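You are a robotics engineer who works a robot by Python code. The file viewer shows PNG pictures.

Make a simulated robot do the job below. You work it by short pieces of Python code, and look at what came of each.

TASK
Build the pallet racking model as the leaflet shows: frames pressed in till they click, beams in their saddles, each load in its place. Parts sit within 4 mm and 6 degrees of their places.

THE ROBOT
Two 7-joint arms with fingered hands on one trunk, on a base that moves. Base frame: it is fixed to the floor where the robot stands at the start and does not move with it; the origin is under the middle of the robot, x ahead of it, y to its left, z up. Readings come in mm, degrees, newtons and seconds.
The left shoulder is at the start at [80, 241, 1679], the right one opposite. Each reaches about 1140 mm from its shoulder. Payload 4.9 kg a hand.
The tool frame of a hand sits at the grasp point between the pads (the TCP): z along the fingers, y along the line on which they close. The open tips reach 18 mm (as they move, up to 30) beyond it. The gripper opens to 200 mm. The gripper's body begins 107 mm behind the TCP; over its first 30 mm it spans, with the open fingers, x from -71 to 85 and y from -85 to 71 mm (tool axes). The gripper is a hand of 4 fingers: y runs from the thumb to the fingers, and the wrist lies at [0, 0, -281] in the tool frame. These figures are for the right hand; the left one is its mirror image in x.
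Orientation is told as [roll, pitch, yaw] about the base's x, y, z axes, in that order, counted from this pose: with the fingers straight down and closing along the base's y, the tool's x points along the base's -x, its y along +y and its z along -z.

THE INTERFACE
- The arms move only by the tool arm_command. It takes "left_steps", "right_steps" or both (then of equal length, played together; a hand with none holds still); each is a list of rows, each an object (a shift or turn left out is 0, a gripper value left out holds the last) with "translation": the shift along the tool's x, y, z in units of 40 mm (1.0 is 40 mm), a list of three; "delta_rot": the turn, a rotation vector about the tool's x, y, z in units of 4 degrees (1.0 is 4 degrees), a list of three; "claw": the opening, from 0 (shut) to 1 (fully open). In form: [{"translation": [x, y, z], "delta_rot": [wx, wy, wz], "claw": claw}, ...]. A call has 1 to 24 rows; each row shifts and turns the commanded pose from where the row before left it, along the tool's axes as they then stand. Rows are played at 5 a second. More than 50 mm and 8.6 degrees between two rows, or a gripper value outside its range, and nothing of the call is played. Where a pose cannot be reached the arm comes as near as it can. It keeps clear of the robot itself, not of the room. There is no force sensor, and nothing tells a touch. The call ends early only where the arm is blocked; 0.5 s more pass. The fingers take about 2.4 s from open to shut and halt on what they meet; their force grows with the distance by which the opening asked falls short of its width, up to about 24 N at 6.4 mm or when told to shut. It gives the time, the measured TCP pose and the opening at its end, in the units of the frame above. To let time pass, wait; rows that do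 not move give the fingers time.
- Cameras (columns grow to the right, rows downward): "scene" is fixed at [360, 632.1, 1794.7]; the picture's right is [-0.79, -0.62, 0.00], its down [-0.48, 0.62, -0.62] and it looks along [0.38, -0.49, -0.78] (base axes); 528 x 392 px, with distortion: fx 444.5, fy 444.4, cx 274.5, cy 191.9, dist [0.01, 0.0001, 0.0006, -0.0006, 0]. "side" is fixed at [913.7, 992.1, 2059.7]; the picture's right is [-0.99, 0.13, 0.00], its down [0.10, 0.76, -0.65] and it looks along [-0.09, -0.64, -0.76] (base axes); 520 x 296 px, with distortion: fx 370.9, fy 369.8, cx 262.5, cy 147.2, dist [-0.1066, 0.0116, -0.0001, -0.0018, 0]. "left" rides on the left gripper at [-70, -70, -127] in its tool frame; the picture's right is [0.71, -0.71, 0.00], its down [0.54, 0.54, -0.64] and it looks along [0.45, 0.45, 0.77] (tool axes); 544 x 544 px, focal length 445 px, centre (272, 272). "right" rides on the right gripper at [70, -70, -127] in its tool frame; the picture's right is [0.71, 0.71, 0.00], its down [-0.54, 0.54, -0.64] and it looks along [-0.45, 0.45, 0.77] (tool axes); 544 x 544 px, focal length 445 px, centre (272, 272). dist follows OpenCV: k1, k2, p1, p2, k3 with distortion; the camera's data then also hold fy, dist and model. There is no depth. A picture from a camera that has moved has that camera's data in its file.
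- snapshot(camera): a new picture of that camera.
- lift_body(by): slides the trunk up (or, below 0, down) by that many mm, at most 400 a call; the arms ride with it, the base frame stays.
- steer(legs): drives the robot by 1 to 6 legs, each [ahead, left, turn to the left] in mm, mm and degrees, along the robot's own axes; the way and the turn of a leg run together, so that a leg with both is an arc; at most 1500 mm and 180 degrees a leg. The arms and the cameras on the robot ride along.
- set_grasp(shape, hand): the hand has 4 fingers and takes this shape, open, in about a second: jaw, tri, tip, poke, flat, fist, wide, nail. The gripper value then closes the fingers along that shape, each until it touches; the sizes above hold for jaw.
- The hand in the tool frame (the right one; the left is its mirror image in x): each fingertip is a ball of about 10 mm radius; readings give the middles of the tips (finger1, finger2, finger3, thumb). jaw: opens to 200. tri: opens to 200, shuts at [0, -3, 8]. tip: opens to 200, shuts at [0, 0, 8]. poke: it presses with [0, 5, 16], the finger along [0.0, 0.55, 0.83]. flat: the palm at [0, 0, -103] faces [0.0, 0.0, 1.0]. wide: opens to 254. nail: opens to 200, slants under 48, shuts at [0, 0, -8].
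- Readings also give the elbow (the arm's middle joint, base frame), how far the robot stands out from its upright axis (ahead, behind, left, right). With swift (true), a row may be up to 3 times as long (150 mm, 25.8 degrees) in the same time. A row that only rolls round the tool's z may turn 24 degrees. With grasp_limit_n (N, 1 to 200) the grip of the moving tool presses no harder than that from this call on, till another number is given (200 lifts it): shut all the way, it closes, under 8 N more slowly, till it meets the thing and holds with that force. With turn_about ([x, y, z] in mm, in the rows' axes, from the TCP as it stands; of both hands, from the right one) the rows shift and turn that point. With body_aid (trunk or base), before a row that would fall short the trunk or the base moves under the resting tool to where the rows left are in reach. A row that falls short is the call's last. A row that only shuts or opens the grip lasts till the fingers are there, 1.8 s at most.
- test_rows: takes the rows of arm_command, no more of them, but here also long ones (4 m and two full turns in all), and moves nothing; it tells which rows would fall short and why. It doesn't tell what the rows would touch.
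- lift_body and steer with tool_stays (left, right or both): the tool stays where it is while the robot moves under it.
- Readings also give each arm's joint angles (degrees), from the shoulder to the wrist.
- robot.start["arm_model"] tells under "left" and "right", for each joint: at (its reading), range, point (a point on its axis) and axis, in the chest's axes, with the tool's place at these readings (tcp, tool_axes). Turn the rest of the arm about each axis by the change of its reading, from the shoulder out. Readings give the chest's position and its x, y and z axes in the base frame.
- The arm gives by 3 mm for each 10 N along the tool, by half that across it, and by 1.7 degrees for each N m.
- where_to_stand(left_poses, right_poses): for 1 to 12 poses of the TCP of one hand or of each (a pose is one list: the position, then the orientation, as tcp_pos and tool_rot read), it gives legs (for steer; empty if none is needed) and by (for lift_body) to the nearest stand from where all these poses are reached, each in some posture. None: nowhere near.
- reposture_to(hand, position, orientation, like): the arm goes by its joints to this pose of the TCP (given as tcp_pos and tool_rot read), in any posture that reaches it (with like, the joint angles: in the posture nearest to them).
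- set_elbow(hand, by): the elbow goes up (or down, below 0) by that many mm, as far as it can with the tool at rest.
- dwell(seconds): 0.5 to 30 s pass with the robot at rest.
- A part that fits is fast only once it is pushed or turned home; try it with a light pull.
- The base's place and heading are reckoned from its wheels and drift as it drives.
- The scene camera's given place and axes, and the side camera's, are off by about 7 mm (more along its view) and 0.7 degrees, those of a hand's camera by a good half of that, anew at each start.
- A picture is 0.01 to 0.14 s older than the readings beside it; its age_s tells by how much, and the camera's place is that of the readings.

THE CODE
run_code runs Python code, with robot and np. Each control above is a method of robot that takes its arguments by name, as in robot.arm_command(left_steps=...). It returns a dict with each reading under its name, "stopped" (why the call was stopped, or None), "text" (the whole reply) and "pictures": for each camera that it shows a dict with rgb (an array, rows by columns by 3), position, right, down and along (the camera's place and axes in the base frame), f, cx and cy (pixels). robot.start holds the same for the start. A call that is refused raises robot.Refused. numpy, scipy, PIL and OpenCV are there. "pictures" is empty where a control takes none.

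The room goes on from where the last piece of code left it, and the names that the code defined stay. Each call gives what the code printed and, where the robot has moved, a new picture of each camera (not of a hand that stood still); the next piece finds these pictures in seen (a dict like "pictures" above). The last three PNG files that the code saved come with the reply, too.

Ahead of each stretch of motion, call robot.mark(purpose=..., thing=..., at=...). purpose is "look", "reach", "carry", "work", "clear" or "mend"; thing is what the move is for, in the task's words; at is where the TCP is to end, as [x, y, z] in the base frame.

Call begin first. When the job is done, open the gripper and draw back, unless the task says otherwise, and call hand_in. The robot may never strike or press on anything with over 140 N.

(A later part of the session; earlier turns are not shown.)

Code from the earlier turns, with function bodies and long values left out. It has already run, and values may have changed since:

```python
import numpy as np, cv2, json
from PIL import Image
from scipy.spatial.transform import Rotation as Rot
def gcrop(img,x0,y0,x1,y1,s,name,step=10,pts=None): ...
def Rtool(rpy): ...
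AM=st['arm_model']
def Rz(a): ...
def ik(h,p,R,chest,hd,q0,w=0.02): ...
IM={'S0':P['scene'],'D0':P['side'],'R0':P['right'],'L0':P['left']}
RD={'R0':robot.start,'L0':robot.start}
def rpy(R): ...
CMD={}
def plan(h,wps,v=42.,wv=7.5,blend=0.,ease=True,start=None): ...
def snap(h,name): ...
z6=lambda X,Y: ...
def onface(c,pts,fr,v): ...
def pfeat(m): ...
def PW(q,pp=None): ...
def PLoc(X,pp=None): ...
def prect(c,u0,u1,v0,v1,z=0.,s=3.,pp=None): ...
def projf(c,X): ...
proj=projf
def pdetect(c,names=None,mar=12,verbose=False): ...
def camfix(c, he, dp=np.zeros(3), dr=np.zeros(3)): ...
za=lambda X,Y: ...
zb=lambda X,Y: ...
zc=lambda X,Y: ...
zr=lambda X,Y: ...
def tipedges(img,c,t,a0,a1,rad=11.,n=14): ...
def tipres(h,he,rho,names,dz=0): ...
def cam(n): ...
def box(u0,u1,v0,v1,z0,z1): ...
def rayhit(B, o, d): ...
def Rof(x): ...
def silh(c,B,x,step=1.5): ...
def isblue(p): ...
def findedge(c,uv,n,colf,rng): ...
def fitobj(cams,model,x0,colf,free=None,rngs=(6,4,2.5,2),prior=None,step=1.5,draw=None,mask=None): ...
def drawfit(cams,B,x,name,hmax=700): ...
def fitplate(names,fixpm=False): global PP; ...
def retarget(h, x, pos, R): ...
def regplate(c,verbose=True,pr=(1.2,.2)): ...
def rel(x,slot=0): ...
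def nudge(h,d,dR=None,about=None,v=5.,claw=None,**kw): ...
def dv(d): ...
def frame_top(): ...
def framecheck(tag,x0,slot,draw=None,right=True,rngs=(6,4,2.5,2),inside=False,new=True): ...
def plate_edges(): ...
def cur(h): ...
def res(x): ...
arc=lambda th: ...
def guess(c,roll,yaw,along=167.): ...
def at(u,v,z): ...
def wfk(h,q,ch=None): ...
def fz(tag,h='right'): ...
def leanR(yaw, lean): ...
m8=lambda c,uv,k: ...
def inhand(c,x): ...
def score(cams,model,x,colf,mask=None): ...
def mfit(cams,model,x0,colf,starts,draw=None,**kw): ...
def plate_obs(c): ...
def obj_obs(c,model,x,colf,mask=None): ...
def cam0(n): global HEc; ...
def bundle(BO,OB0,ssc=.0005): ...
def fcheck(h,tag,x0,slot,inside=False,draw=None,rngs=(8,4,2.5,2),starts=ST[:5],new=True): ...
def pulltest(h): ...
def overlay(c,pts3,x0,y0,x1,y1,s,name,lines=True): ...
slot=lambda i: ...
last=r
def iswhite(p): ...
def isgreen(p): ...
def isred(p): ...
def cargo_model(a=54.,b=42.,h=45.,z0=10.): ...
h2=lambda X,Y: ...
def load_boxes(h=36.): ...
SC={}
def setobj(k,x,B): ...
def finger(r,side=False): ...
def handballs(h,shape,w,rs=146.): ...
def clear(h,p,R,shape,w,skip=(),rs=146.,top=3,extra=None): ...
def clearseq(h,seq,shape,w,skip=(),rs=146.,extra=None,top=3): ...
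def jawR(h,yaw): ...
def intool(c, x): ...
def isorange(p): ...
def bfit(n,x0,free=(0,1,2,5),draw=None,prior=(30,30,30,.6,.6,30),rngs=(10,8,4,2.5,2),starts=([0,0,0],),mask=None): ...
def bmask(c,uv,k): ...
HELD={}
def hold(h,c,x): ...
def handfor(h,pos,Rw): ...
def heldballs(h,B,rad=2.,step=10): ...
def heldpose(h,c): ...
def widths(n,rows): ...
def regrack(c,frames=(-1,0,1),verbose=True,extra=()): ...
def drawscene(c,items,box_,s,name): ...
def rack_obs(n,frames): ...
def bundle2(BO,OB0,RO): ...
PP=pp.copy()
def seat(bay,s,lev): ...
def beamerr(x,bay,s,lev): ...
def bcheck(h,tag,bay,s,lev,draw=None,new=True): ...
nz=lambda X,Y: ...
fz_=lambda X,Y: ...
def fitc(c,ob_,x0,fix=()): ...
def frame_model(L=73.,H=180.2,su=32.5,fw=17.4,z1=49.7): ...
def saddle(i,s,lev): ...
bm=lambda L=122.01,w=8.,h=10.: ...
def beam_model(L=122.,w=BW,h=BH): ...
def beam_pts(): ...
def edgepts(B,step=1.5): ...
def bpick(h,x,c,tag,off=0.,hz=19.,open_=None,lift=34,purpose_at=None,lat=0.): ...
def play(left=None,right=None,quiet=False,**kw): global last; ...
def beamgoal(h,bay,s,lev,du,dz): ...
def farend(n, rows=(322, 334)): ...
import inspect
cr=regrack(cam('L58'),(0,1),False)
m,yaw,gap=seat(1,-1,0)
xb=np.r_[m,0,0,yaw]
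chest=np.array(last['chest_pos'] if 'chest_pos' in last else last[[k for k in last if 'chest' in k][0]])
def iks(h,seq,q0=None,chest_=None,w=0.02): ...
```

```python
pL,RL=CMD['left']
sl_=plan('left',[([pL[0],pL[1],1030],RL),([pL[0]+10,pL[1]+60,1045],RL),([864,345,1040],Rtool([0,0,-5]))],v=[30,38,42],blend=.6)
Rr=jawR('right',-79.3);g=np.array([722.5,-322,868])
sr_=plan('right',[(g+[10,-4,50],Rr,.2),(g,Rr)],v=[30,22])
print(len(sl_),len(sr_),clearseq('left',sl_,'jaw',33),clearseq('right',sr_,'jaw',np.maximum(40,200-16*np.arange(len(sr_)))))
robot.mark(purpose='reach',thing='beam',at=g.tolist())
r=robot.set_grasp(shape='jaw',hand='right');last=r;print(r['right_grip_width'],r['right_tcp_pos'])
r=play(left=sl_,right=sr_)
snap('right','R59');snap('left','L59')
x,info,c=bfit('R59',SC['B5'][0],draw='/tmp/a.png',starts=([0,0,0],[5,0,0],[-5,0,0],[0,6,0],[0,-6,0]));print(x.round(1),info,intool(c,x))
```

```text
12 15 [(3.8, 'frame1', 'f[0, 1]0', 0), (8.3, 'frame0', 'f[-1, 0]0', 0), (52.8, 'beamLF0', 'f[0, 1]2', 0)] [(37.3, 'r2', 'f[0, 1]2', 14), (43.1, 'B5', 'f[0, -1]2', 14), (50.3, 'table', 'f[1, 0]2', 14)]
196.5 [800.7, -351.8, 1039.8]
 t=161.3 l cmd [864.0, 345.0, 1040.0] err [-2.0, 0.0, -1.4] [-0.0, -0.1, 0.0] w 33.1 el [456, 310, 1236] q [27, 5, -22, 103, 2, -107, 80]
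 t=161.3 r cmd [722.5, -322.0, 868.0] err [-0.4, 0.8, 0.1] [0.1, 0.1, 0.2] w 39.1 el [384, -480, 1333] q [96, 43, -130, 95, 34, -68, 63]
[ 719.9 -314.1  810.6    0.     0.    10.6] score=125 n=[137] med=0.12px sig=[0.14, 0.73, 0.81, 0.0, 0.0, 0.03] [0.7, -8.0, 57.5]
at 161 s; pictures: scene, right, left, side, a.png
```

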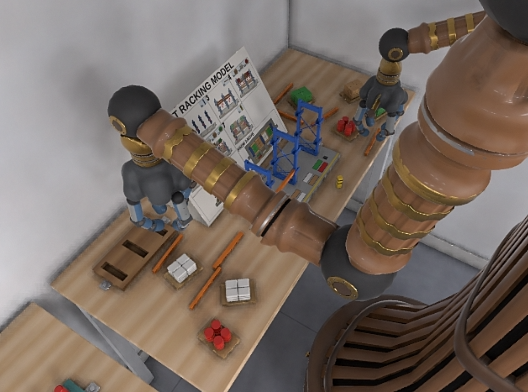

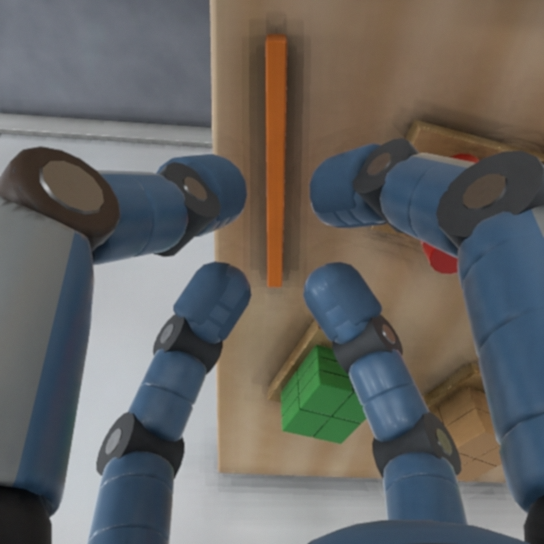

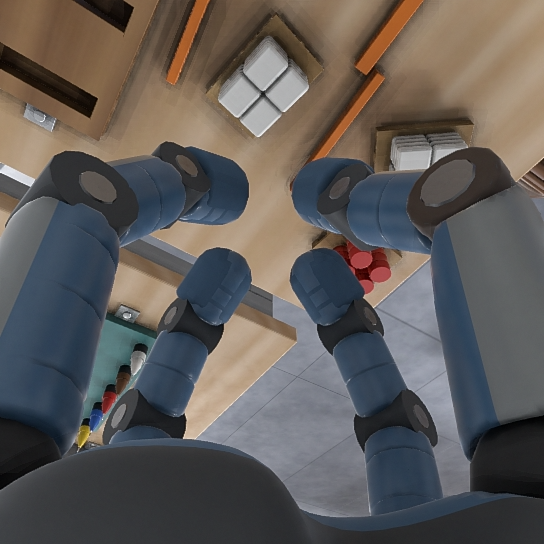

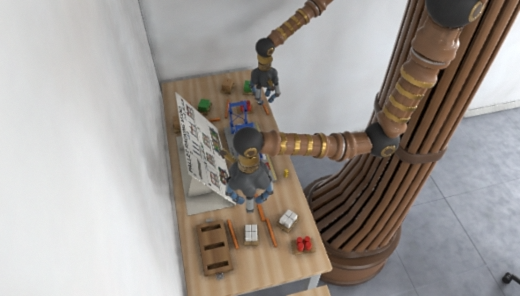

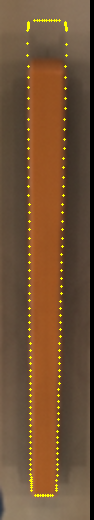

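```python
x,info,c=bfit('R59',SC['B5'][0],free=(0,1,5),draw='/tmp/a.png',starts=([0,0,0],[5,0,0],[-5,0,0],[0,6,0],[0,-6,0]));print(x.round(1),info,intool(c,x))
x2,info,c=bfit('R59',x,draw='/tmp/b.png',rngs=(3,2,2));print(x2.round(1),info,intool(c,x2))
gcrop(IM['R59']['rgb'],240,20,310,110,8,'/tmp/c.png',pts=proj(c,[x[:3]+Rof(x)@[a,b,z] for a in(-3.8,3.8) for b in (-61,61) for z in(0,11.3)]))
```

```text
[ 721.7 -323.5  799.7    0.     0.    10.7] score=117 n=[169] med=0.46px sig=[0.03, 0.05, 0.0, 0.0, 0.0, 0.03] [0.7, 1.6, 68.4]
[ 721.6 -323.2  800.5    0.     0.    10.6] score=123 n=[169] med=0.41px sig=[0.03, 0.06, 0.16, 0.0, 0.0, 0.03] [0.7, 1.3, 67.5]
at 161 s; pictures: a.png, b.png, c.png
```

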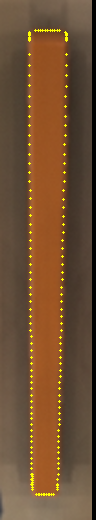

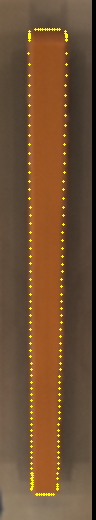

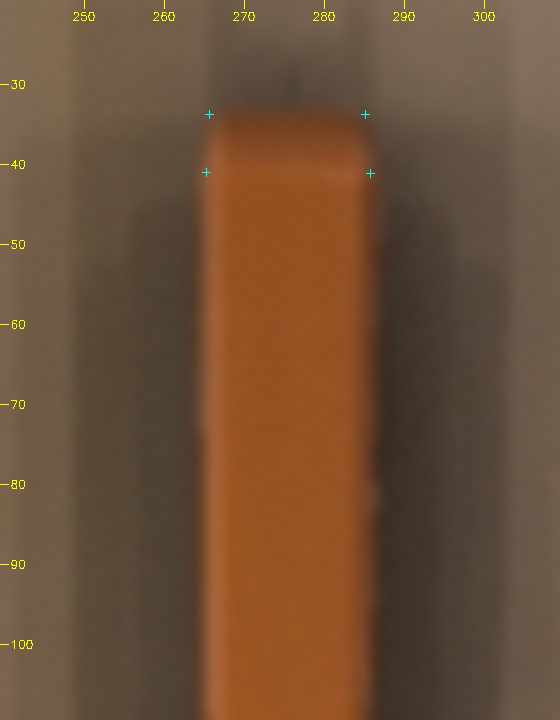

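```python
h='right'
m,yaw,gap=seat(1,1,0)
robot.mark(purpose='reach',thing='beam',at=[721.7,-323.5,818.7])
xh=bpick(h,x,c,'60',purpose_at=m+[0,0,18.5]);del SC['B5']
x3,info,_=bfit('R60',xh,mask=bmask,draw='/tmp/a.png',rngs=(3,2,2));print(intool(cam('R60'),x3),x3.round(2),info)
print(HELD[h][0].round(2),Rot.from_matrix(HELD[h][1]).as_euler('xyz',degrees=True).round(2))
```

```text
t=162.6 r cmd [722.1, -323.7, 818.6] err [-0.8, 1.3, 0.8] [0.0, 0.2, 0.4] w 39.5 el [394, -458, 1316] q [94, 40, -130, 87, 34, -63, 60]
 t=165.2 r cmd [722.1, -323.7, 852.6] err [-0.5, 1.1, 0.3] [0.1, 0.1, 0.4] w 14.1 el [382, -471, 1330] q [95, 42, -130, 93, 34, -67, 62]
w 12.1 14.1 [[16.9, 1.8, 8.0], [1.3, 17.1, 7.6], [-15.7, -1.4, 7.7], [-0.1, -15.4, 8.7]] dyaw -0.2
[722.1, -323.5, 833.8, 0.0, 0.0, 9.8] [-0.5, 0.4, 19.0] score=99 n=[142] med=0.28px sig=
[-0.5, 0.4, 19.0] [ 722.13 -323.45  833.79    0.      0.      9.81] score=99 n=[142] med=0.28px sig=[0.02, 0.05, 0.12, 0.0, 0.0, 0.03]
[ 0.07  0.65 19.01] [1.7994e+02 8.0000e-02 4.6080e+01]
at 165 s; pictures: scene, right, side, a.png
```

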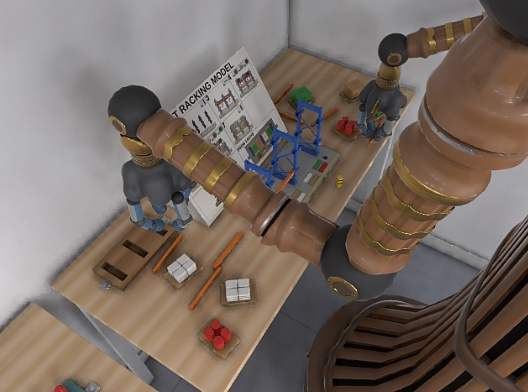

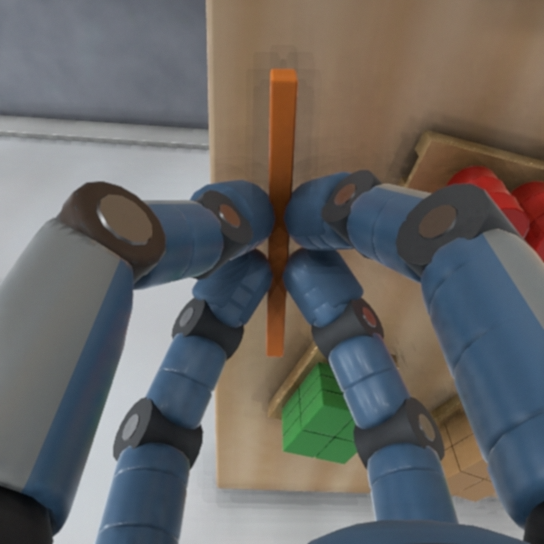

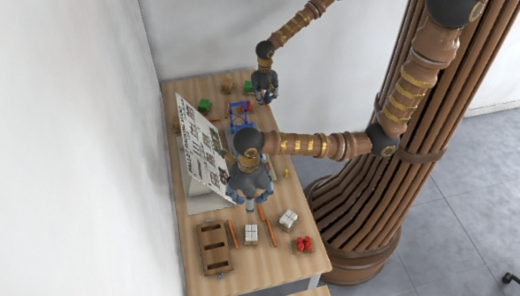

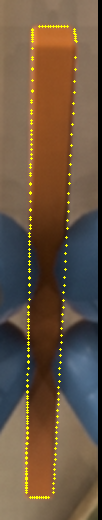

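```python
h='right';FLIP=0
p0,R0=CMD[h]
g,Rg=beamgoal(h,1,1,0,16,15);print(g,rpy(Rg))
top=g.copy();top[2]=1032
sq=plan(h,[([p0[0]+15,p0[1]+20,960],R0),([p0[0]+45,p0[1]+75,1032],Rg),(top+[0,0,3],Rg),(g+[0,0,40],Rg),(g,Rg)],v=[36,40,42,32,16],blend=.6)
ex=heldballs(h,beam_model())
print(len(sq),clearseq(h,sq,'jaw',15,extra=ex,top=6))
o=iks(h,sq);print([ (q.round().tolist(),round(e,1)) for q,e,el in o[::5]])
```

```text
[883.64305937  38.5260215  900.15967993] [-1.04962955e-01 -1.19930625e-02 -1.27297522e+02]
20 [(5.1, 'frame0', 'held', 15), (5.2, 'frame1', 'held', 15), (20.5, 'frame-1', 'held', 9), (41.0, 'r2', 'f[0, 1]2', 0), (42.3, 'table', 'held', 0), (50.0, 'g1', 'held', 0)]
[([95.0, 42.0, -129.0, 94.0, 34.0, -69.0, 63.0], np.float64(0.0)), ([89.0, 42.0, -118.0, 113.0, 37.0, -90.0, 74.0], np.float64(0.0)), ([55.0, 32.0, -97.0, 103.0, 33.0, -97.0, 86.0], np.float64(0.0)), ([28.0, 34.0, -85.0, 82.0, 34.0, -86.0, 91.0], np.float64(0.0))]
at 165 s; pictures: none, as the robot has not moved
```

```python
r=play(right=sq)
x,mid=bcheck(h,'61',1,1,0)
cr=regrack(cam('R61'),(-1,0,1))
drawscene(cr,[SC['frame0'],SC['frame1'],(x,beam_model())],(190,20,370,400),2.6,'/tmp/a.png')
```

```text
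t=169.7 r cmd [883.6, 38.5, 900.2] err [-0.3, 1.2, 0.9] [0.0, -0.2, 0.2] w 14.7 el [610, -258, 1295] q [25, 30, -83, 74, 31, -79, 87]
R61 mid [16.3, 0.7, 17.4] right end u,z [17.0, 17.4] left end u,z [15.7, 17.4] gap 124.4 | inhand [-0.7, 0.9, 19.4] score=130 n=[141] med= | by hold [16.1, 1.2, 17.8]
  rack [77, 155, 232, 181] [-0.34, -0.13, 1.39, 0.01, -0.13, -0.03] [0.39, 0.21, 0.55, 0.33]
at 170 s; pictures: scene, right, side, a.png
```

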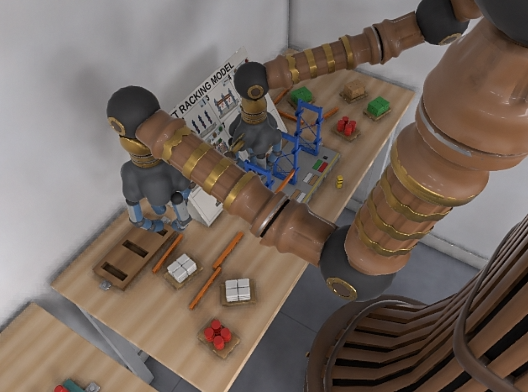

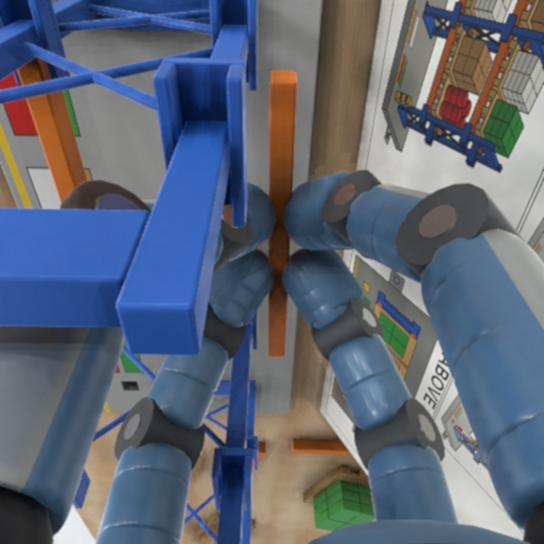

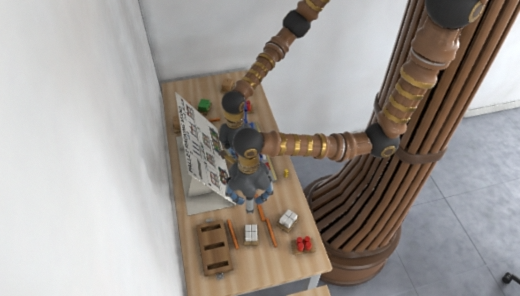

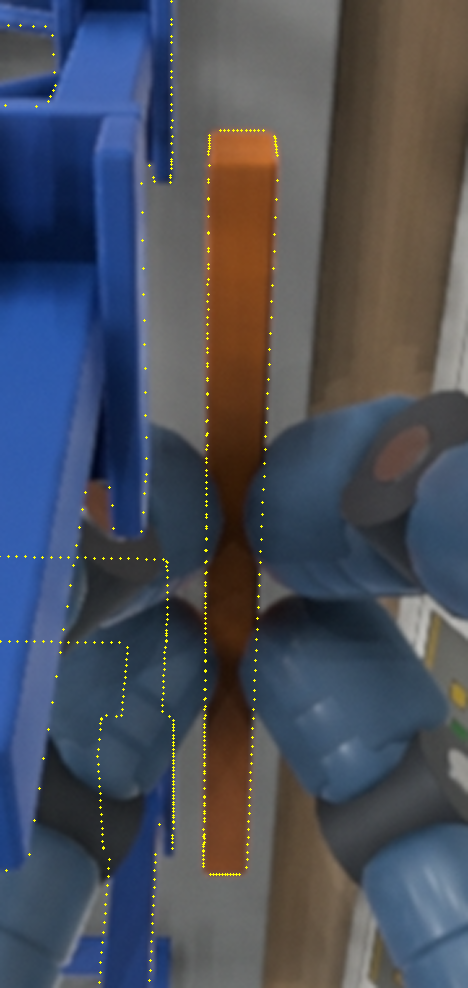

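```python
hold(h,cr,x)
r=nudge(h,[-6.3,-0.9,-1.5],[0,0,-0.6],v=4)
x,mid=bcheck(h,'62',1,1,0);print(farend('R62',(340,350)))
```

```text
t=171.0 r cmd [877.5, 36.9, 898.7] err [1.8, 0.6, 1.7] [-0.1, 0.0, 0.5] w 14.7 el [602, -256, 1296] q [27, 30, -84, 74, 31, -79, 88]
R62 mid [9.8, -1.3, 15.2] right end u,z [9.8, 15.0] left end u,z [9.7, 15.3] gap 124.4 | inhand [-0.7, 1.0, 19.4] score=76 n=[97] med=0. | by hold [9.8, -1.2, 15.1]
[266.1, 284.4]
at 171 s; pictures: scene, right, side
```

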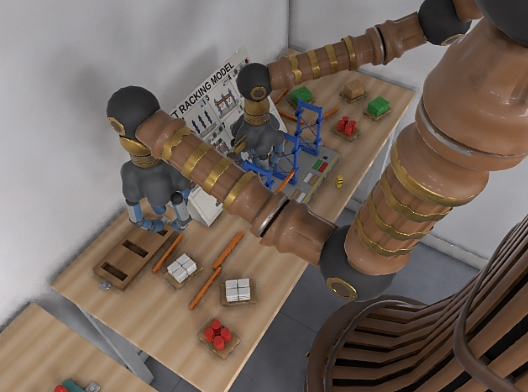

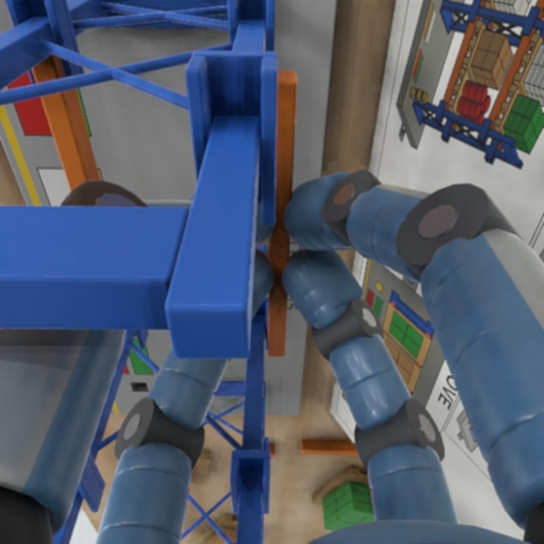

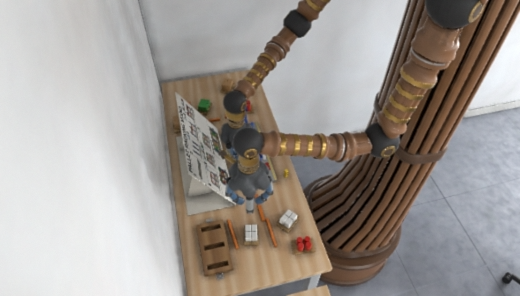

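```python
p0,R0=CMD[h]
r=play(right=[(p0+dv([-1,1.0,0]),R0,None),(p0+dv([-3.5,1.0,0]),R0,None),(p0+dv([-6,1.0,0]),R0,None)])
x,mid=bcheck(h,'63',1,1,0);print(farend('R63',(340,350)),r['right_fingertips'])
gcrop(IM['R63']['rgb'],230,40,330,380,3,'/tmp/a.png',step=20)
```

```text
t=172.0 r cmd [871.4, 37.2, 898.7] err [-1.4, 1.3, 1.2] [0.1, 0.1, 0.5] w 14.7 el [596, -257, 1289] q [28, 30, -85, 75, 30, -80, 88]
R63 mid [3.0, 0.7, 15.1] right end u,z [3.0, 15.0] left end u,z [3.0, 15.2] gap 124.4 | inhand [-0.7, 0.9, 19.4] score=0 n=[0] med=0.00 | by hold [3.0, 0.7, 15.1]
None [[16.9, 1.8, 8.0], [0.1, 16.8, 8.2], [-15.8, 0.0, 8.3], [-0.1, -15.4, 8.7]]
at 172 s; pictures: scene, right, side, a.png
```

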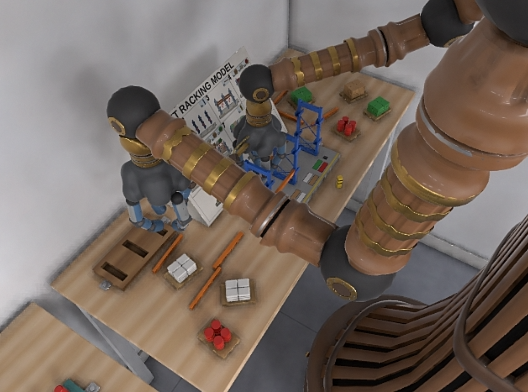

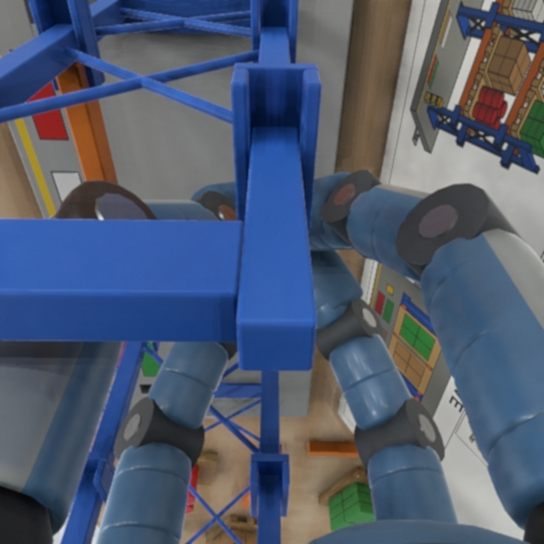

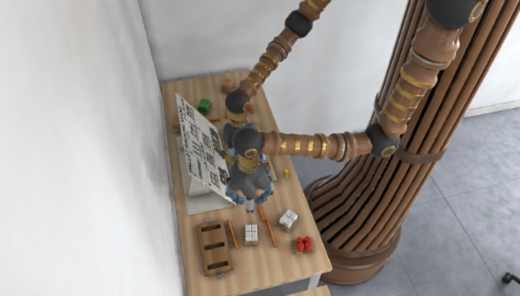

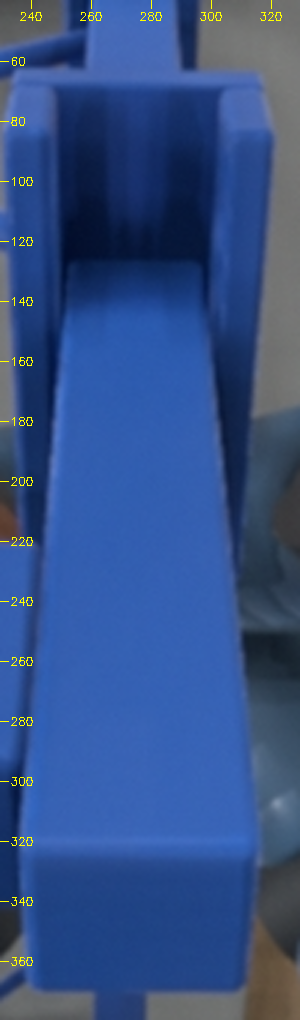

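```python
for n in('R60','R61','R62','R63'): print(n,RD[n]['right_fingertips'],RD[n]['right_grip_width'])
a=IM['R62']['rgb'].astype(np.float32).mean(2);b=IM['R63']['rgb'].astype(np.float32).mean(2)
def shift(a,b,x0,y0,x1,y1,m=6):
    t=a[y0:y1,x0:x1];s=b[y0-m:y1+m,x0-m:x1+m];r=cv2.matchTemplate(s,t,cv2.TM_CCOEFF_NORMED);j,i=np.unravel_index(r.argmax(),r.shape)
    f=lambda l,c,r_:.5*(l-r_)/(l-2*c+r_)
    try: return round(float(i-m+f(*r[j,i-1:i+2])),2),round(float(j-m+f(*r[j-1:j+2,i])),2),round(float(r.max()),3)
    except: return i-m,j-m,None
print('near right finger',shift(a,b,330,178,385,235),'far right',shift(a,b,335,305,385,345),'far left mid',shift(a,b,120,410,195,460),'far right mid',shift(a,b,365,405,440,455))
```

```text
R60 [[16.9, 1.8, 8.0], [1.3, 17.1, 7.6], [-15.7, -1.4, 7.7], [-0.1, -15.4, 8.7]] 14.1
R61 [[16.9, 1.8, 8.0], [0.1, 16.8, 8.2], [-15.8, 0.0, 8.3], [-0.1, -15.4, 8.7]] 14.7
R62 [[16.9, 1.8, 8.0], [0.1, 16.8, 8.2], [-15.8, 0.0, 8.3], [-0.1, -15.4, 8.7]] 14.7
R63 [[16.9, 1.8, 8.0], [0.1, 16.8, 8.2], [-15.8, 0.0, 8.3], [-0.1, -15.4, 8.7]] 14.7
near right finger (0.39, -0.07, 0.964) far right (-0.01, 0.06, 0.975) far left mid (0.2, 0.05, 0.956) far right mid (0.29, 0.25, 0.905)
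at 172 s; pictures: none, as the robot has not moved
```

```python
p0,R0=CMD[h]
r=play(right=[(p0+dv([-2,-.2,-1.5]),R0,None),(p0+dv([-2.9,-.3,-5]),R0,None)])
x,mid=bcheck(h,'64',1,1,0);print(r['right_fingertips'])
```

```text
t=172.8 r cmd [868.6, 36.6, 893.7] err [-0.5, 0.0, 0.2] [-0.1, 0.0, 0.5] w 14.7 el [598, -256, 1291] q [28, 29, -85, 75, 30, -79, 88]
R64 mid [0.4, -0.3, 9.3] right end u,z [0.5, 9.3] left end u,z [0.4, 9.3] gap 124.4 | inhand [-0.7, 0.9, 19.4] score=0 n=[0] med=0.00 | by hold [0.4, -0.3, 9.3]
[[16.9, 1.8, 8.0], [0.1, 16.8, 8.2], [-15.8, 0.0, 8.3], [-0.1, -15.4, 8.7]]
at 173 s; pictures: scene, right, side
```

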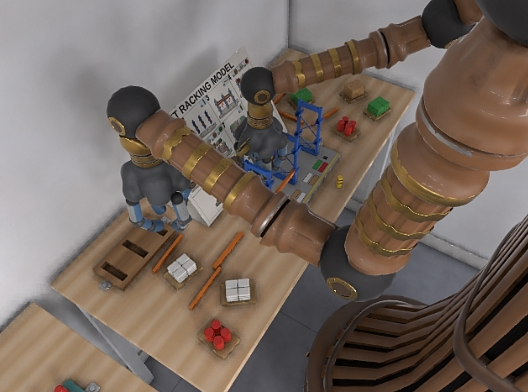

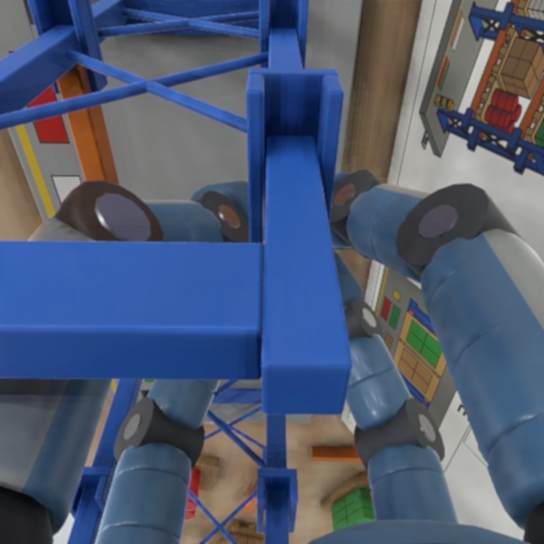

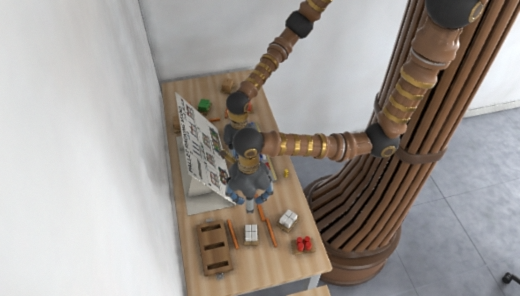

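```python
p0,R0=CMD[h]
r=play(right=[(p0+dv([-.3,0,-2.5]),R0,None),(p0+dv([-.3,0,-5.5]),R0,None),(p0+dv([-.3,0,-8.3]),R0,None)])
x,mid=bcheck(h,'65',1,1,0);print(r['right_fingertips'])
```

```text
t=173.9 r cmd [868.3, 36.5, 885.4] err [-0.9, 0.8, 0.7] [-0.0, 0.1, 0.5] w 14.8 el [593, -254, 1292] q [27, 29, -85, 73, 30, -78, 88]
R65 mid [-0.1, -0.7, 0.9] right end u,z [-0.1, 1.0] left end u,z [-0.1, 0.7] gap 124.4 | inhand [-0.7, 0.9, 19.4] score=0 n=[0] med=0.00 | by hold [-0.1, -0.7, 0.9]
[[16.9, 1.8, 8.0], [0.1, 16.8, 8.2], [-15.8, 0.0, 8.3], [-0.1, -15.4, 8.7]]
at 174 s; pictures: scene, right, side
```

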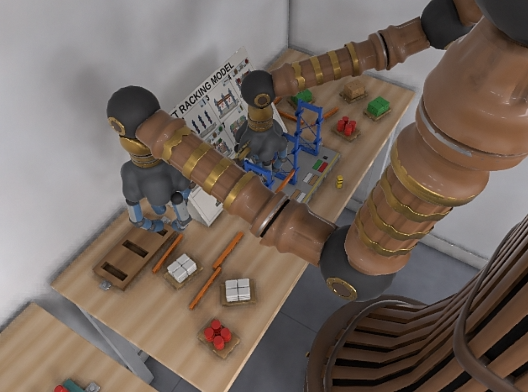

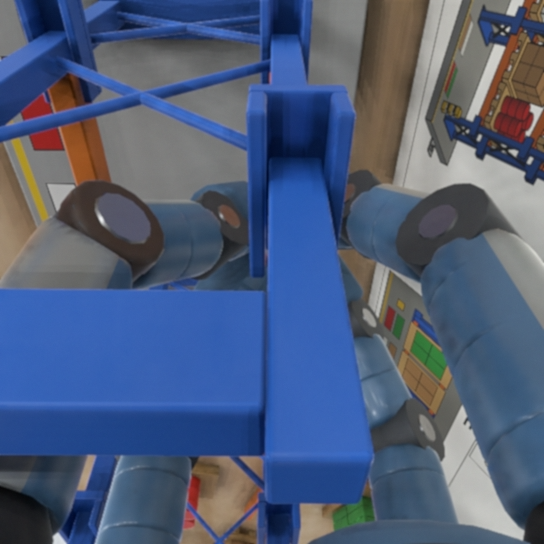

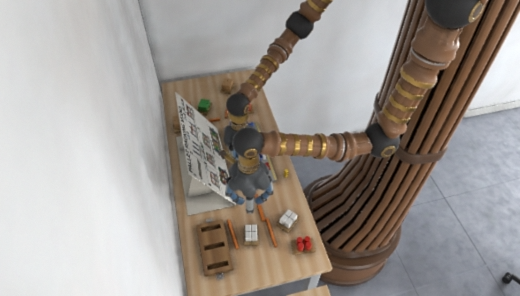

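```python
def brelease(h,ztop=1025,claw=.16,dz=0.):
    p1,R=CMD[h];p1=p1+[0,0,dz]
    robot.mark(purpose='clear',thing='beam',at=[p1[0],p1[1],ztop])
    r=play(**{h:[(p1,R,claw),(p1,R,None)]},grasp_limit_n=200)
    zs=[4,14,34];z=34
    while z<ztop-p1[2]-20: z+=32;zs.append(min(z,ztop-p1[2]))
    if zs[-1]<ztop-p1[2]: zs.append(ztop-p1[2])
    return play(**{h:[(p1+[0,0,z],R,None) for z in zs]})
r=brelease(h,1020,dz=-.5)
snap(h,'R66');cr=regrack(cam('R66'))
m,yaw,gap=seat(1,1,0);xb=np.r_[m,0,0,yaw]
x,info,_=bfit(cr,xb,rngs=(3,2,2));print(beamerr(x,1,1,0)[0],info)
x,info,_=bfit(cr,SC['beamLF0'][0],rngs=(3,2,2));print(beamerr(x,1,-1,0)[0],info)
drawscene(cr,[(xb,beam_model()),SC['beamLF0']],(130,0,330,200),5,'/tmp/a.png')
```

```text
t=175.2 r cmd [868.3, 36.5, 884.9] err [-0.7, 0.8, 1.0] [-0.1, 0.0, 0.5] w 32.6 el [593, -254, 1292] q [27, 29, -85, 73, 30, -78, 88]
 t=177.0 r cmd [868.3, 36.5, 1020.0] err [-0.9, -0.0, 0.5] [0.1, -0.2, 0.4] w 32.0 el [606, -287, 1301] q [33, 32, -85, 93, 32, -95, 92]
  rack [119, 557, 418, 111] [-0.04, -1.09, 0.08, 0.16, -0.02, -0.11] [0.18, 0.33, 0.47, 0.23]
mid [0.1, 2.0, 4.9] right end u,z [-0.8, 4.9] left end u,z [0.9, 4.9] gap 124.4 score=120 n=[155] med=0.28px sig=[0.18, 1.34, 2.23, 0.0, 0.0, 0.06]
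mid [1.1, 0.0, 5.0] right end u,z [1.0, 5.0] left end u,z [1.2, 5.0] gap 124.2 score=51 n=[68] med=0.20px sig=[3.44, 29.81, 2.12, 0.0, 0.0, 0.11]
at 177 s; pictures: scene, right, side, a.png
```

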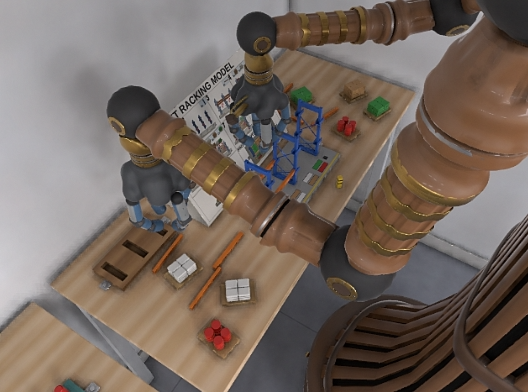

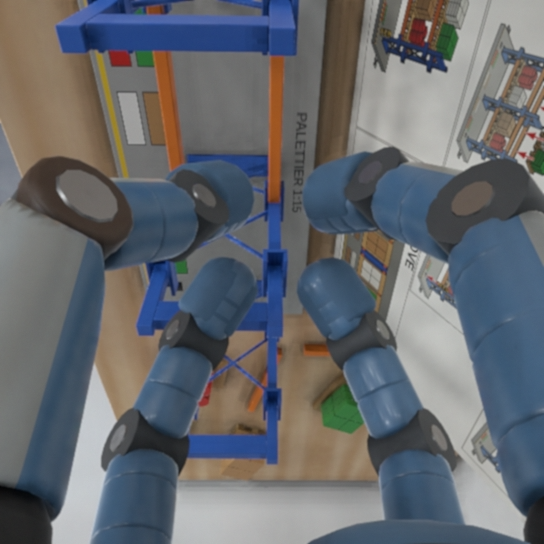

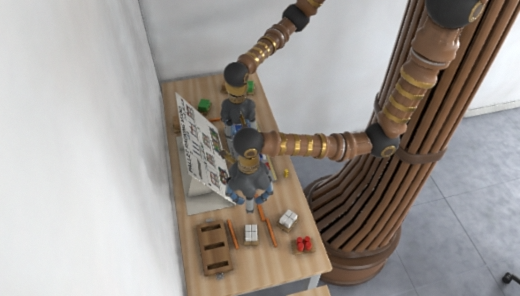

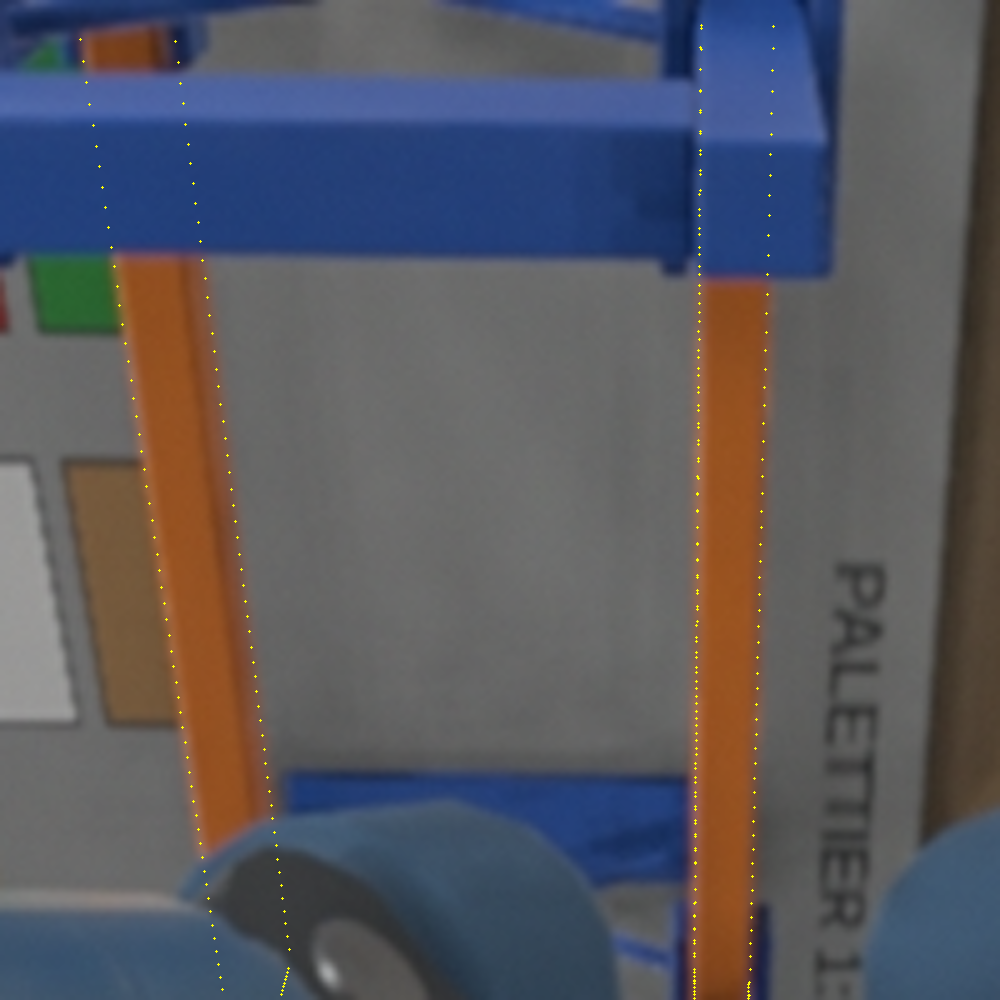

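```python
setobj('beamLR0',xb,beam_model())
p0,R0=CMD[h];Rr=jawR('right',-100.1);g=np.array([904.7,-326,866])
sq=plan(h,[(p0+[3,-30,12],R0,.2),([897,-250,1032],Rr),(g+[0,8,75],Rr),(g,Rr)],v=[32,44,40,24],blend=.7)
print(len(sq),clearseq(h,sq,'jaw',40,top=5))
robot.mark(purpose='reach',thing='beam',at=g.tolist())
r=play(right=sq)
snap(h,'R67')
x,info,c=bfit('R67',SC['B6'][0],free=(0,1,5),draw='/tmp/a.png',starts=([0,0,0],[5,0,0],[-5,0,0],[0,6,0],[0,-6,0]));print(x.round(1),info,intool(c,x))
```

```text
14 [(22.1, 'frame-1', 'f[0, 1]2', 4), (22.4, 'frame0', 'f[-1, 0]2', 1), (34.9, 'r2', 'f[-1, 0]2', 13), (41.2, 'B6', 'f[0, 1]2', 13), (43.8, 'frame1', 'f[0, -1]2', 0)]
 t=180.8 r cmd [904.7, -326.0, 866.0] err [-0.2, 0.9, -1.7] [0.0, -0.2, 0.3] w 41.1 el [518, -390, 1300] q [65, 32, -89, 70, 33, -73, 68]
[ 903.2 -324.9  799.7    0.     0.   -10.1] score=99 n=[169] med=0.58px sig=[0.03, 0.05, 0.0, 0.0, 0.0, 0.04] [1.1, 0.2, 64.5]
at 181 s; pictures: scene, right, side, a.png
```

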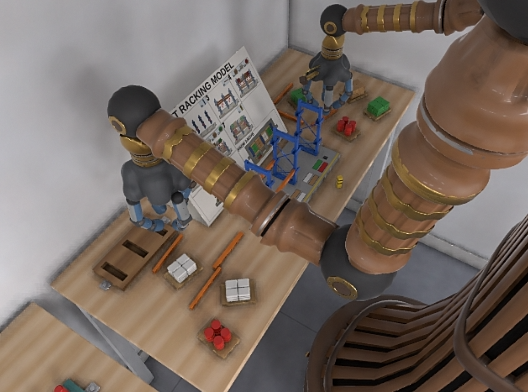

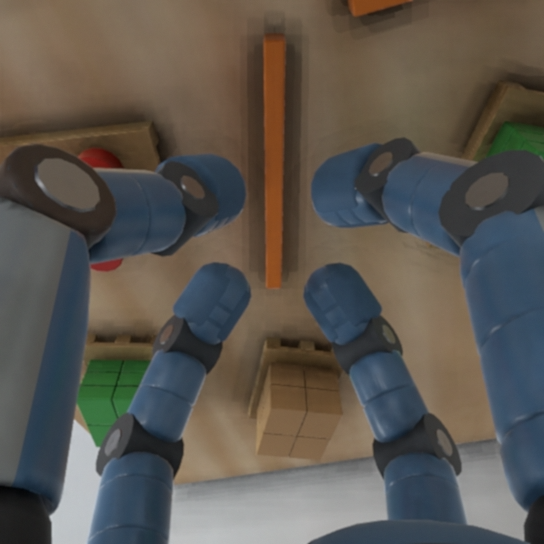

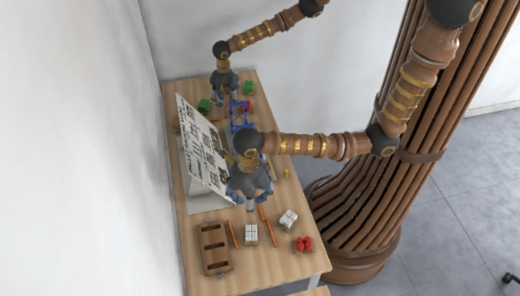

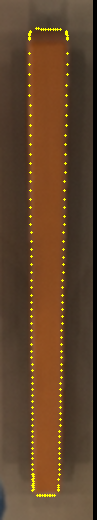

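```python
m,yaw,gap=seat(-1,1,0)
robot.mark(purpose='reach',thing='beam',at=[903.2,-324.9,818.7])
xh=bpick(h,x,c,'68',hz=17.5,purpose_at=m+[0,0,19]);del SC['B6']
print(HELD[h][0].round(2),Rot.from_matrix(HELD[h][1]).as_euler('xyz',degrees=True).round(2))
p0,R0=CMD[h]
g,Rg=beamgoal(h,-1,1,0,13,14);print(g,rpy(Rg))
top=g+dv([4,0,0]);top[2]=1032
sq=plan(h,[([p0[0],p0[1]+15,960],R0),([p0[0],p0[1]+75,1032],Rg),(top+[0,0,3],Rg),(g+dv([4,0,45]),Rg),(g,Rg)],v=[36,40,42,32,16],blend=.6)
ex=heldballs(h,beam_model())
print(len(sq),clearseq(h,sq,'jaw',15,extra=ex,top=6))
```

```text
t=182.2 r cmd [903.6, -326.0, 819.0] err [1.3, 1.4, 0.8] [0.0, 0.0, 0.2] w 41.1 el [537, -374, 1302] q [59, 32, -86, 60, 35, -66, 67]
 t=185.5 r cmd [903.6, -326.0, 853.0] err [-0.3, 1.9, 2.0] [0.0, 0.0, 0.2] w 16.4 el [523, -384, 1298] q [64, 32, -89, 67, 34, -71, 68]
w 16.3 16.4 [[16.4, 1.3, 7.9], [1.7, 17.7, 7.9], [-15.1, -0.2, 7.5], [0.0, -18.4, 8.2]] dyaw -0.5
[903.3, -323.1, 836.4, 0.0, 0.0, -9.3] [-0.0, -1.5, 17.7] score=78 n=[106] med=0.35px sig=
[ 1.06 -1.07 17.71] [ 1.7998e+02 -3.0000e-02  4.3980e+01]
[896.64254373 -94.78046229 897.88653261] [ 1.26690348e-02  3.58918177e-02 -1.29323190e+02]
16 [(5.3, 'frame-1', 'held', 15), (5.3, 'frame0', 'held', 15), (11.7, 'beamLR0', 'held', 15), (39.0, 'r2', 'f[-1, 0]2', 0), (42.8, 'B7', 'held', 0), (44.1, 'table', 'f[1, 0]2', 0)]
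at 185 s; pictures: scene, right, side
```

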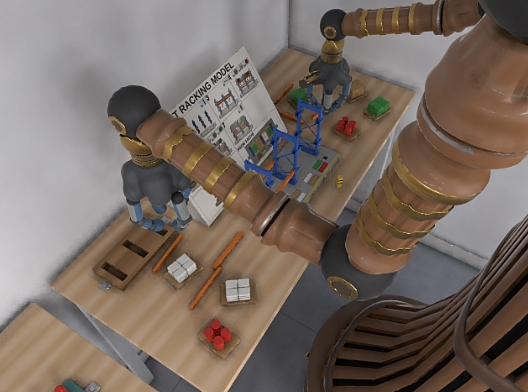

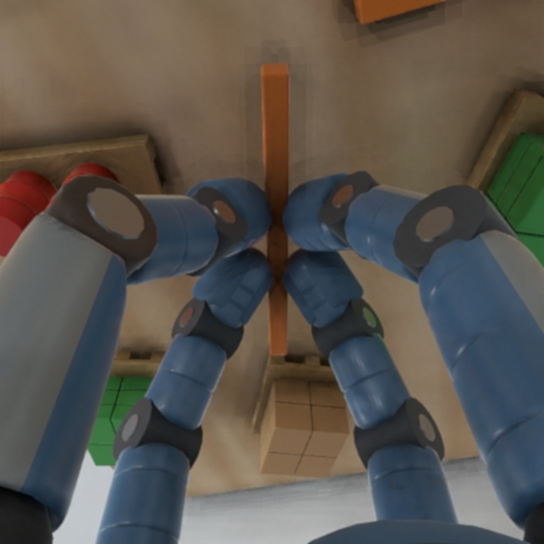

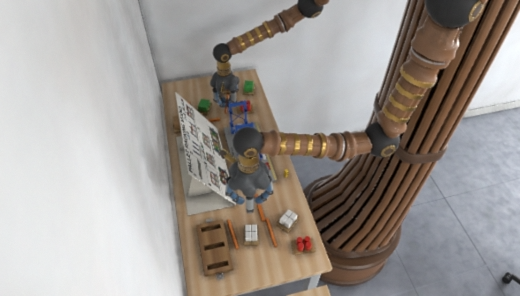

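```python
r=play(right=sq)
x,mid=bcheck(h,'69',-1,1,0);print(r['right_fingertips'])
cr=regrack(cam('R69'),(-1,0,1))
drawscene(cr,[SC['frame0'],SC['frame-1'],(x,beam_model()),SC['beamLR0']],(190,0,370,400),2.6,'/tmp/a.png')
```

```text
t=189.5 r cmd [896.6, -94.8, 897.9] err [0.1, 0.5, 1.2] [-0.1, 0.1, 0.3] w 17.4 el [562, -323, 1291] q [46, 30, -90, 78, 30, -80, 77]
R69 mid [12.8, 0.2, 12.9] right end u,z [12.8, 13.0] left end u,z [12.8, 12.8] gap 123.7 | inhand [-0.3, -0.3, 20.4] score=89 n=[107] med=0 | by hold [12.5, 1.4, 15.6]
[[15.6, 0.5, 7.1], [0.4, 17.2, 8.4], [-15.7, -0.3, 7.9], [0.1, -17.5, 6.8]]
  rack [67, 248, 128] [-1.12, 1.21, -0.03, 0.0, -0.16, 0.03] [0.22, 0.28, 0.5]
at 190 s; pictures: scene, right, side, a.png
```

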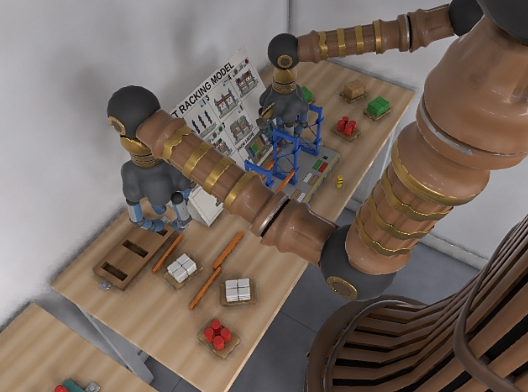

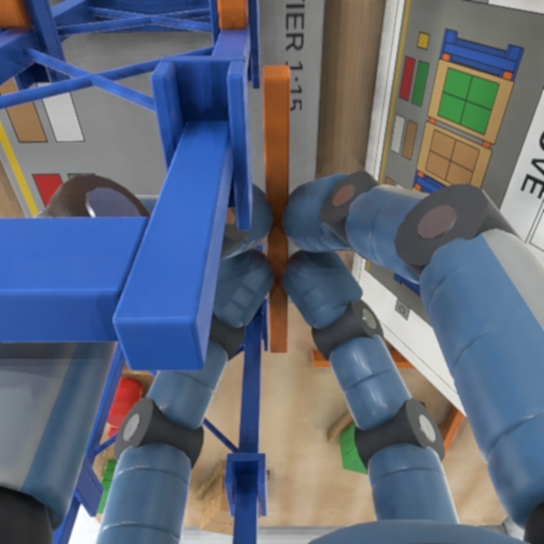

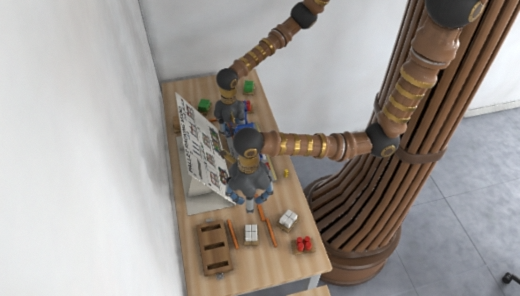

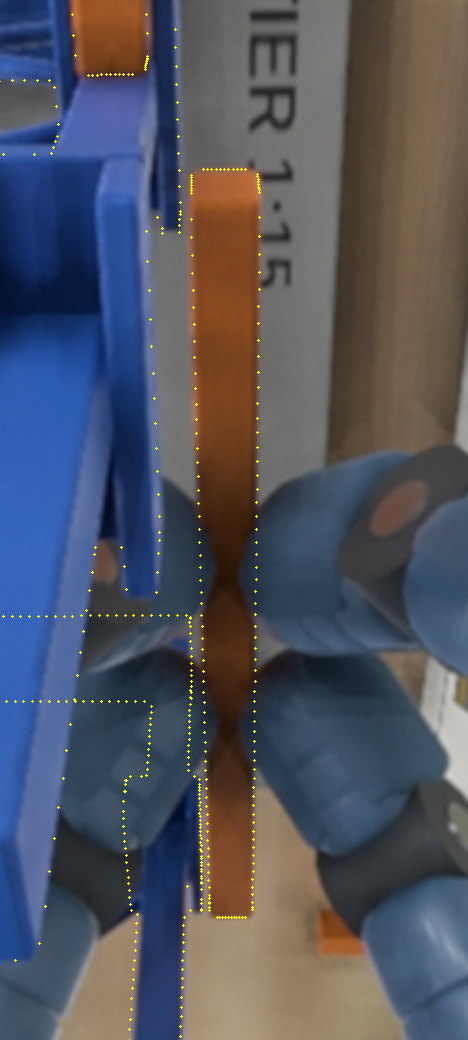

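```python
def edges(n,r0,r1,c0=252,c1=300):
    g=IM[n]['rgb'].astype(float)[r0:r1,c0:c1].mean(0);f=(g[:,0]-g[:,1]*.6-g[:,2]*.4)
    d=np.gradient(f);o=[]
    for s_ in(1,-1):
        i=(s_*d).argmax();w=np.clip(s_*d[i-2:i+3],0,None);o.append(c0+(np.arange(i-2,i+3)*w).sum()/w.sum())
    return np.round(o+[o[1]-o[0]],2).tolist()
for n in('R60','R61','R68','R69'): print(n,edges(n,85,105),edges(n,120,150),edges(n,332,346,264,296))
ims=[cv2.resize(IM[n]['rgb'][55:100,250:302],None,fx=8,fy=8,interpolation=cv2.INTER_CUBIC) for n in('R68','R69')]
ims2=[cv2.resize(IM[n]['rgb'][320:365,250:302],None,fx=8,fy=8,interpolation=cv2.INTER_CUBIC) for n in('R68','R69')]
Image.fromarray(np.vstack([np.hstack(ims),np.hstack(ims2)])).save('/tmp/a.png')
xx,info,_=bfit(cr,x,free=(0,1,2,3,5),prior=(30,30,30,5,.6,30),mask=bmask,rngs=(2.5,2));print(xx.round(2),beamerr(xx,-1,1,0)[0],info)
```

```text
R60 [269.1, 296.18, 27.08] [268.89, 293.8, 24.9] [265.71, 283.13, 17.42]
R61 [268.91, 296.06, 27.14] [268.79, 293.84, 25.05] [267.82, 285.16, 17.34]
R68 [261.01, 288.83, 27.81] [262.02, 288.24, 26.23] [268.28, 286.2, 17.92]
R69 [262.02, 289.7, 27.68] [263.1, 288.77, 25.67] [268.14, 286.91, 18.77]
[ 8.9625e+02 -9.3150e+01  8.7898e+02 -1.4000e-01 -5.0000e-02  6.6900e+00] mid [12.8, 0.1, 12.8] right end u,z [12.8, 12.9] left end u,z [12.8, 12.7] gap 123.7 score=89 n=[107] med=0.18px sig=[0.05, 0.3, 0.64, 0.44, 0.0, 0.03]
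at 190 s; pictures: a.png
```

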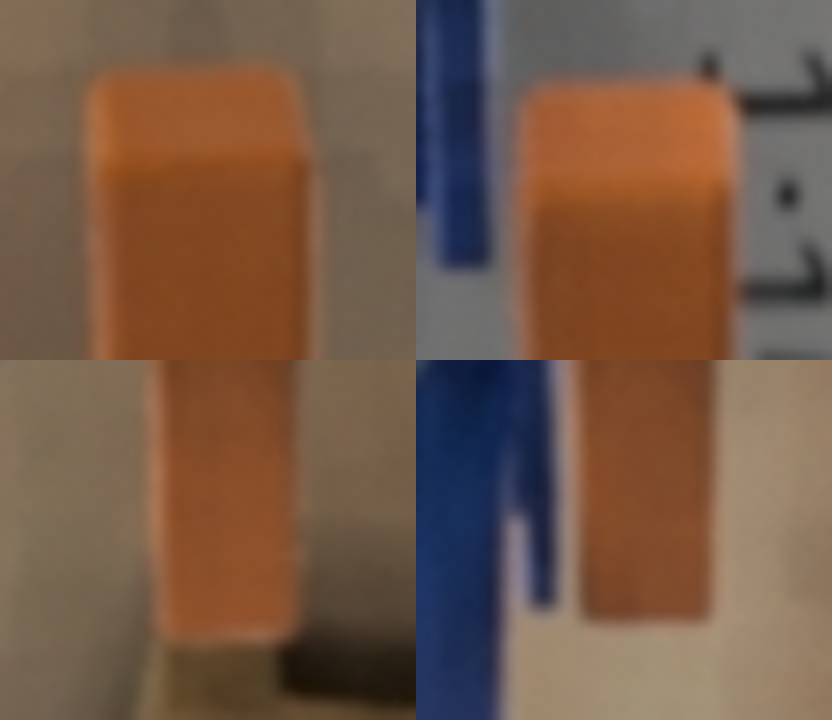

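```python
xa=heldpose(h,cr);xm=x.copy();xm[:3]=.65*x[:3]+.35*xa[:3];xm[:3]+=Rz(PP[3])@[((x[:3]-xm[:3])@Rz(PP[3]))[0],0,0];hold(h,cr,xm);print(beamerr(xm,-1,1,0)[0])
p0,R0=CMD[h]
r=play(right=[(p0+dv([-1.7,-.4,0]),R0,None),(p0+dv([-3.4,-.6,0]),R0,None)])
x,mid=bcheck(h,'70',-1,1,0);print(r['right_fingertips'])
```

```text
mid [12.8, 0.6, 13.8] right end u,z [12.8, 13.9] left end u,z [12.8, 13.8] gap 123.7
 t=190.2 r cmd [893.3, -95.8, 897.9] err [-0.1, -0.0, 0.6] [-0.0, 0.0, 0.3] w 17.4 el [559, -324, 1290] q [47, 29, -90, 79, 30, -80, 77]
R70 mid [9.7, -2.4, 13.4] right end u,z [9.3, 13.5] left end u,z [10.2, 13.2] gap 123.7 | inhand [-0.4, -0.1, 20.6] score=65 n=[102] med=0 | by hold [9.6, -1.8, 14.5]
[[15.6, 0.5, 7.1], [0.4, 17.2, 8.4], [-15.7, -0.3, 7.9], [0.1, -17.5, 6.8]]
at 190 s; pictures: scene, side
```

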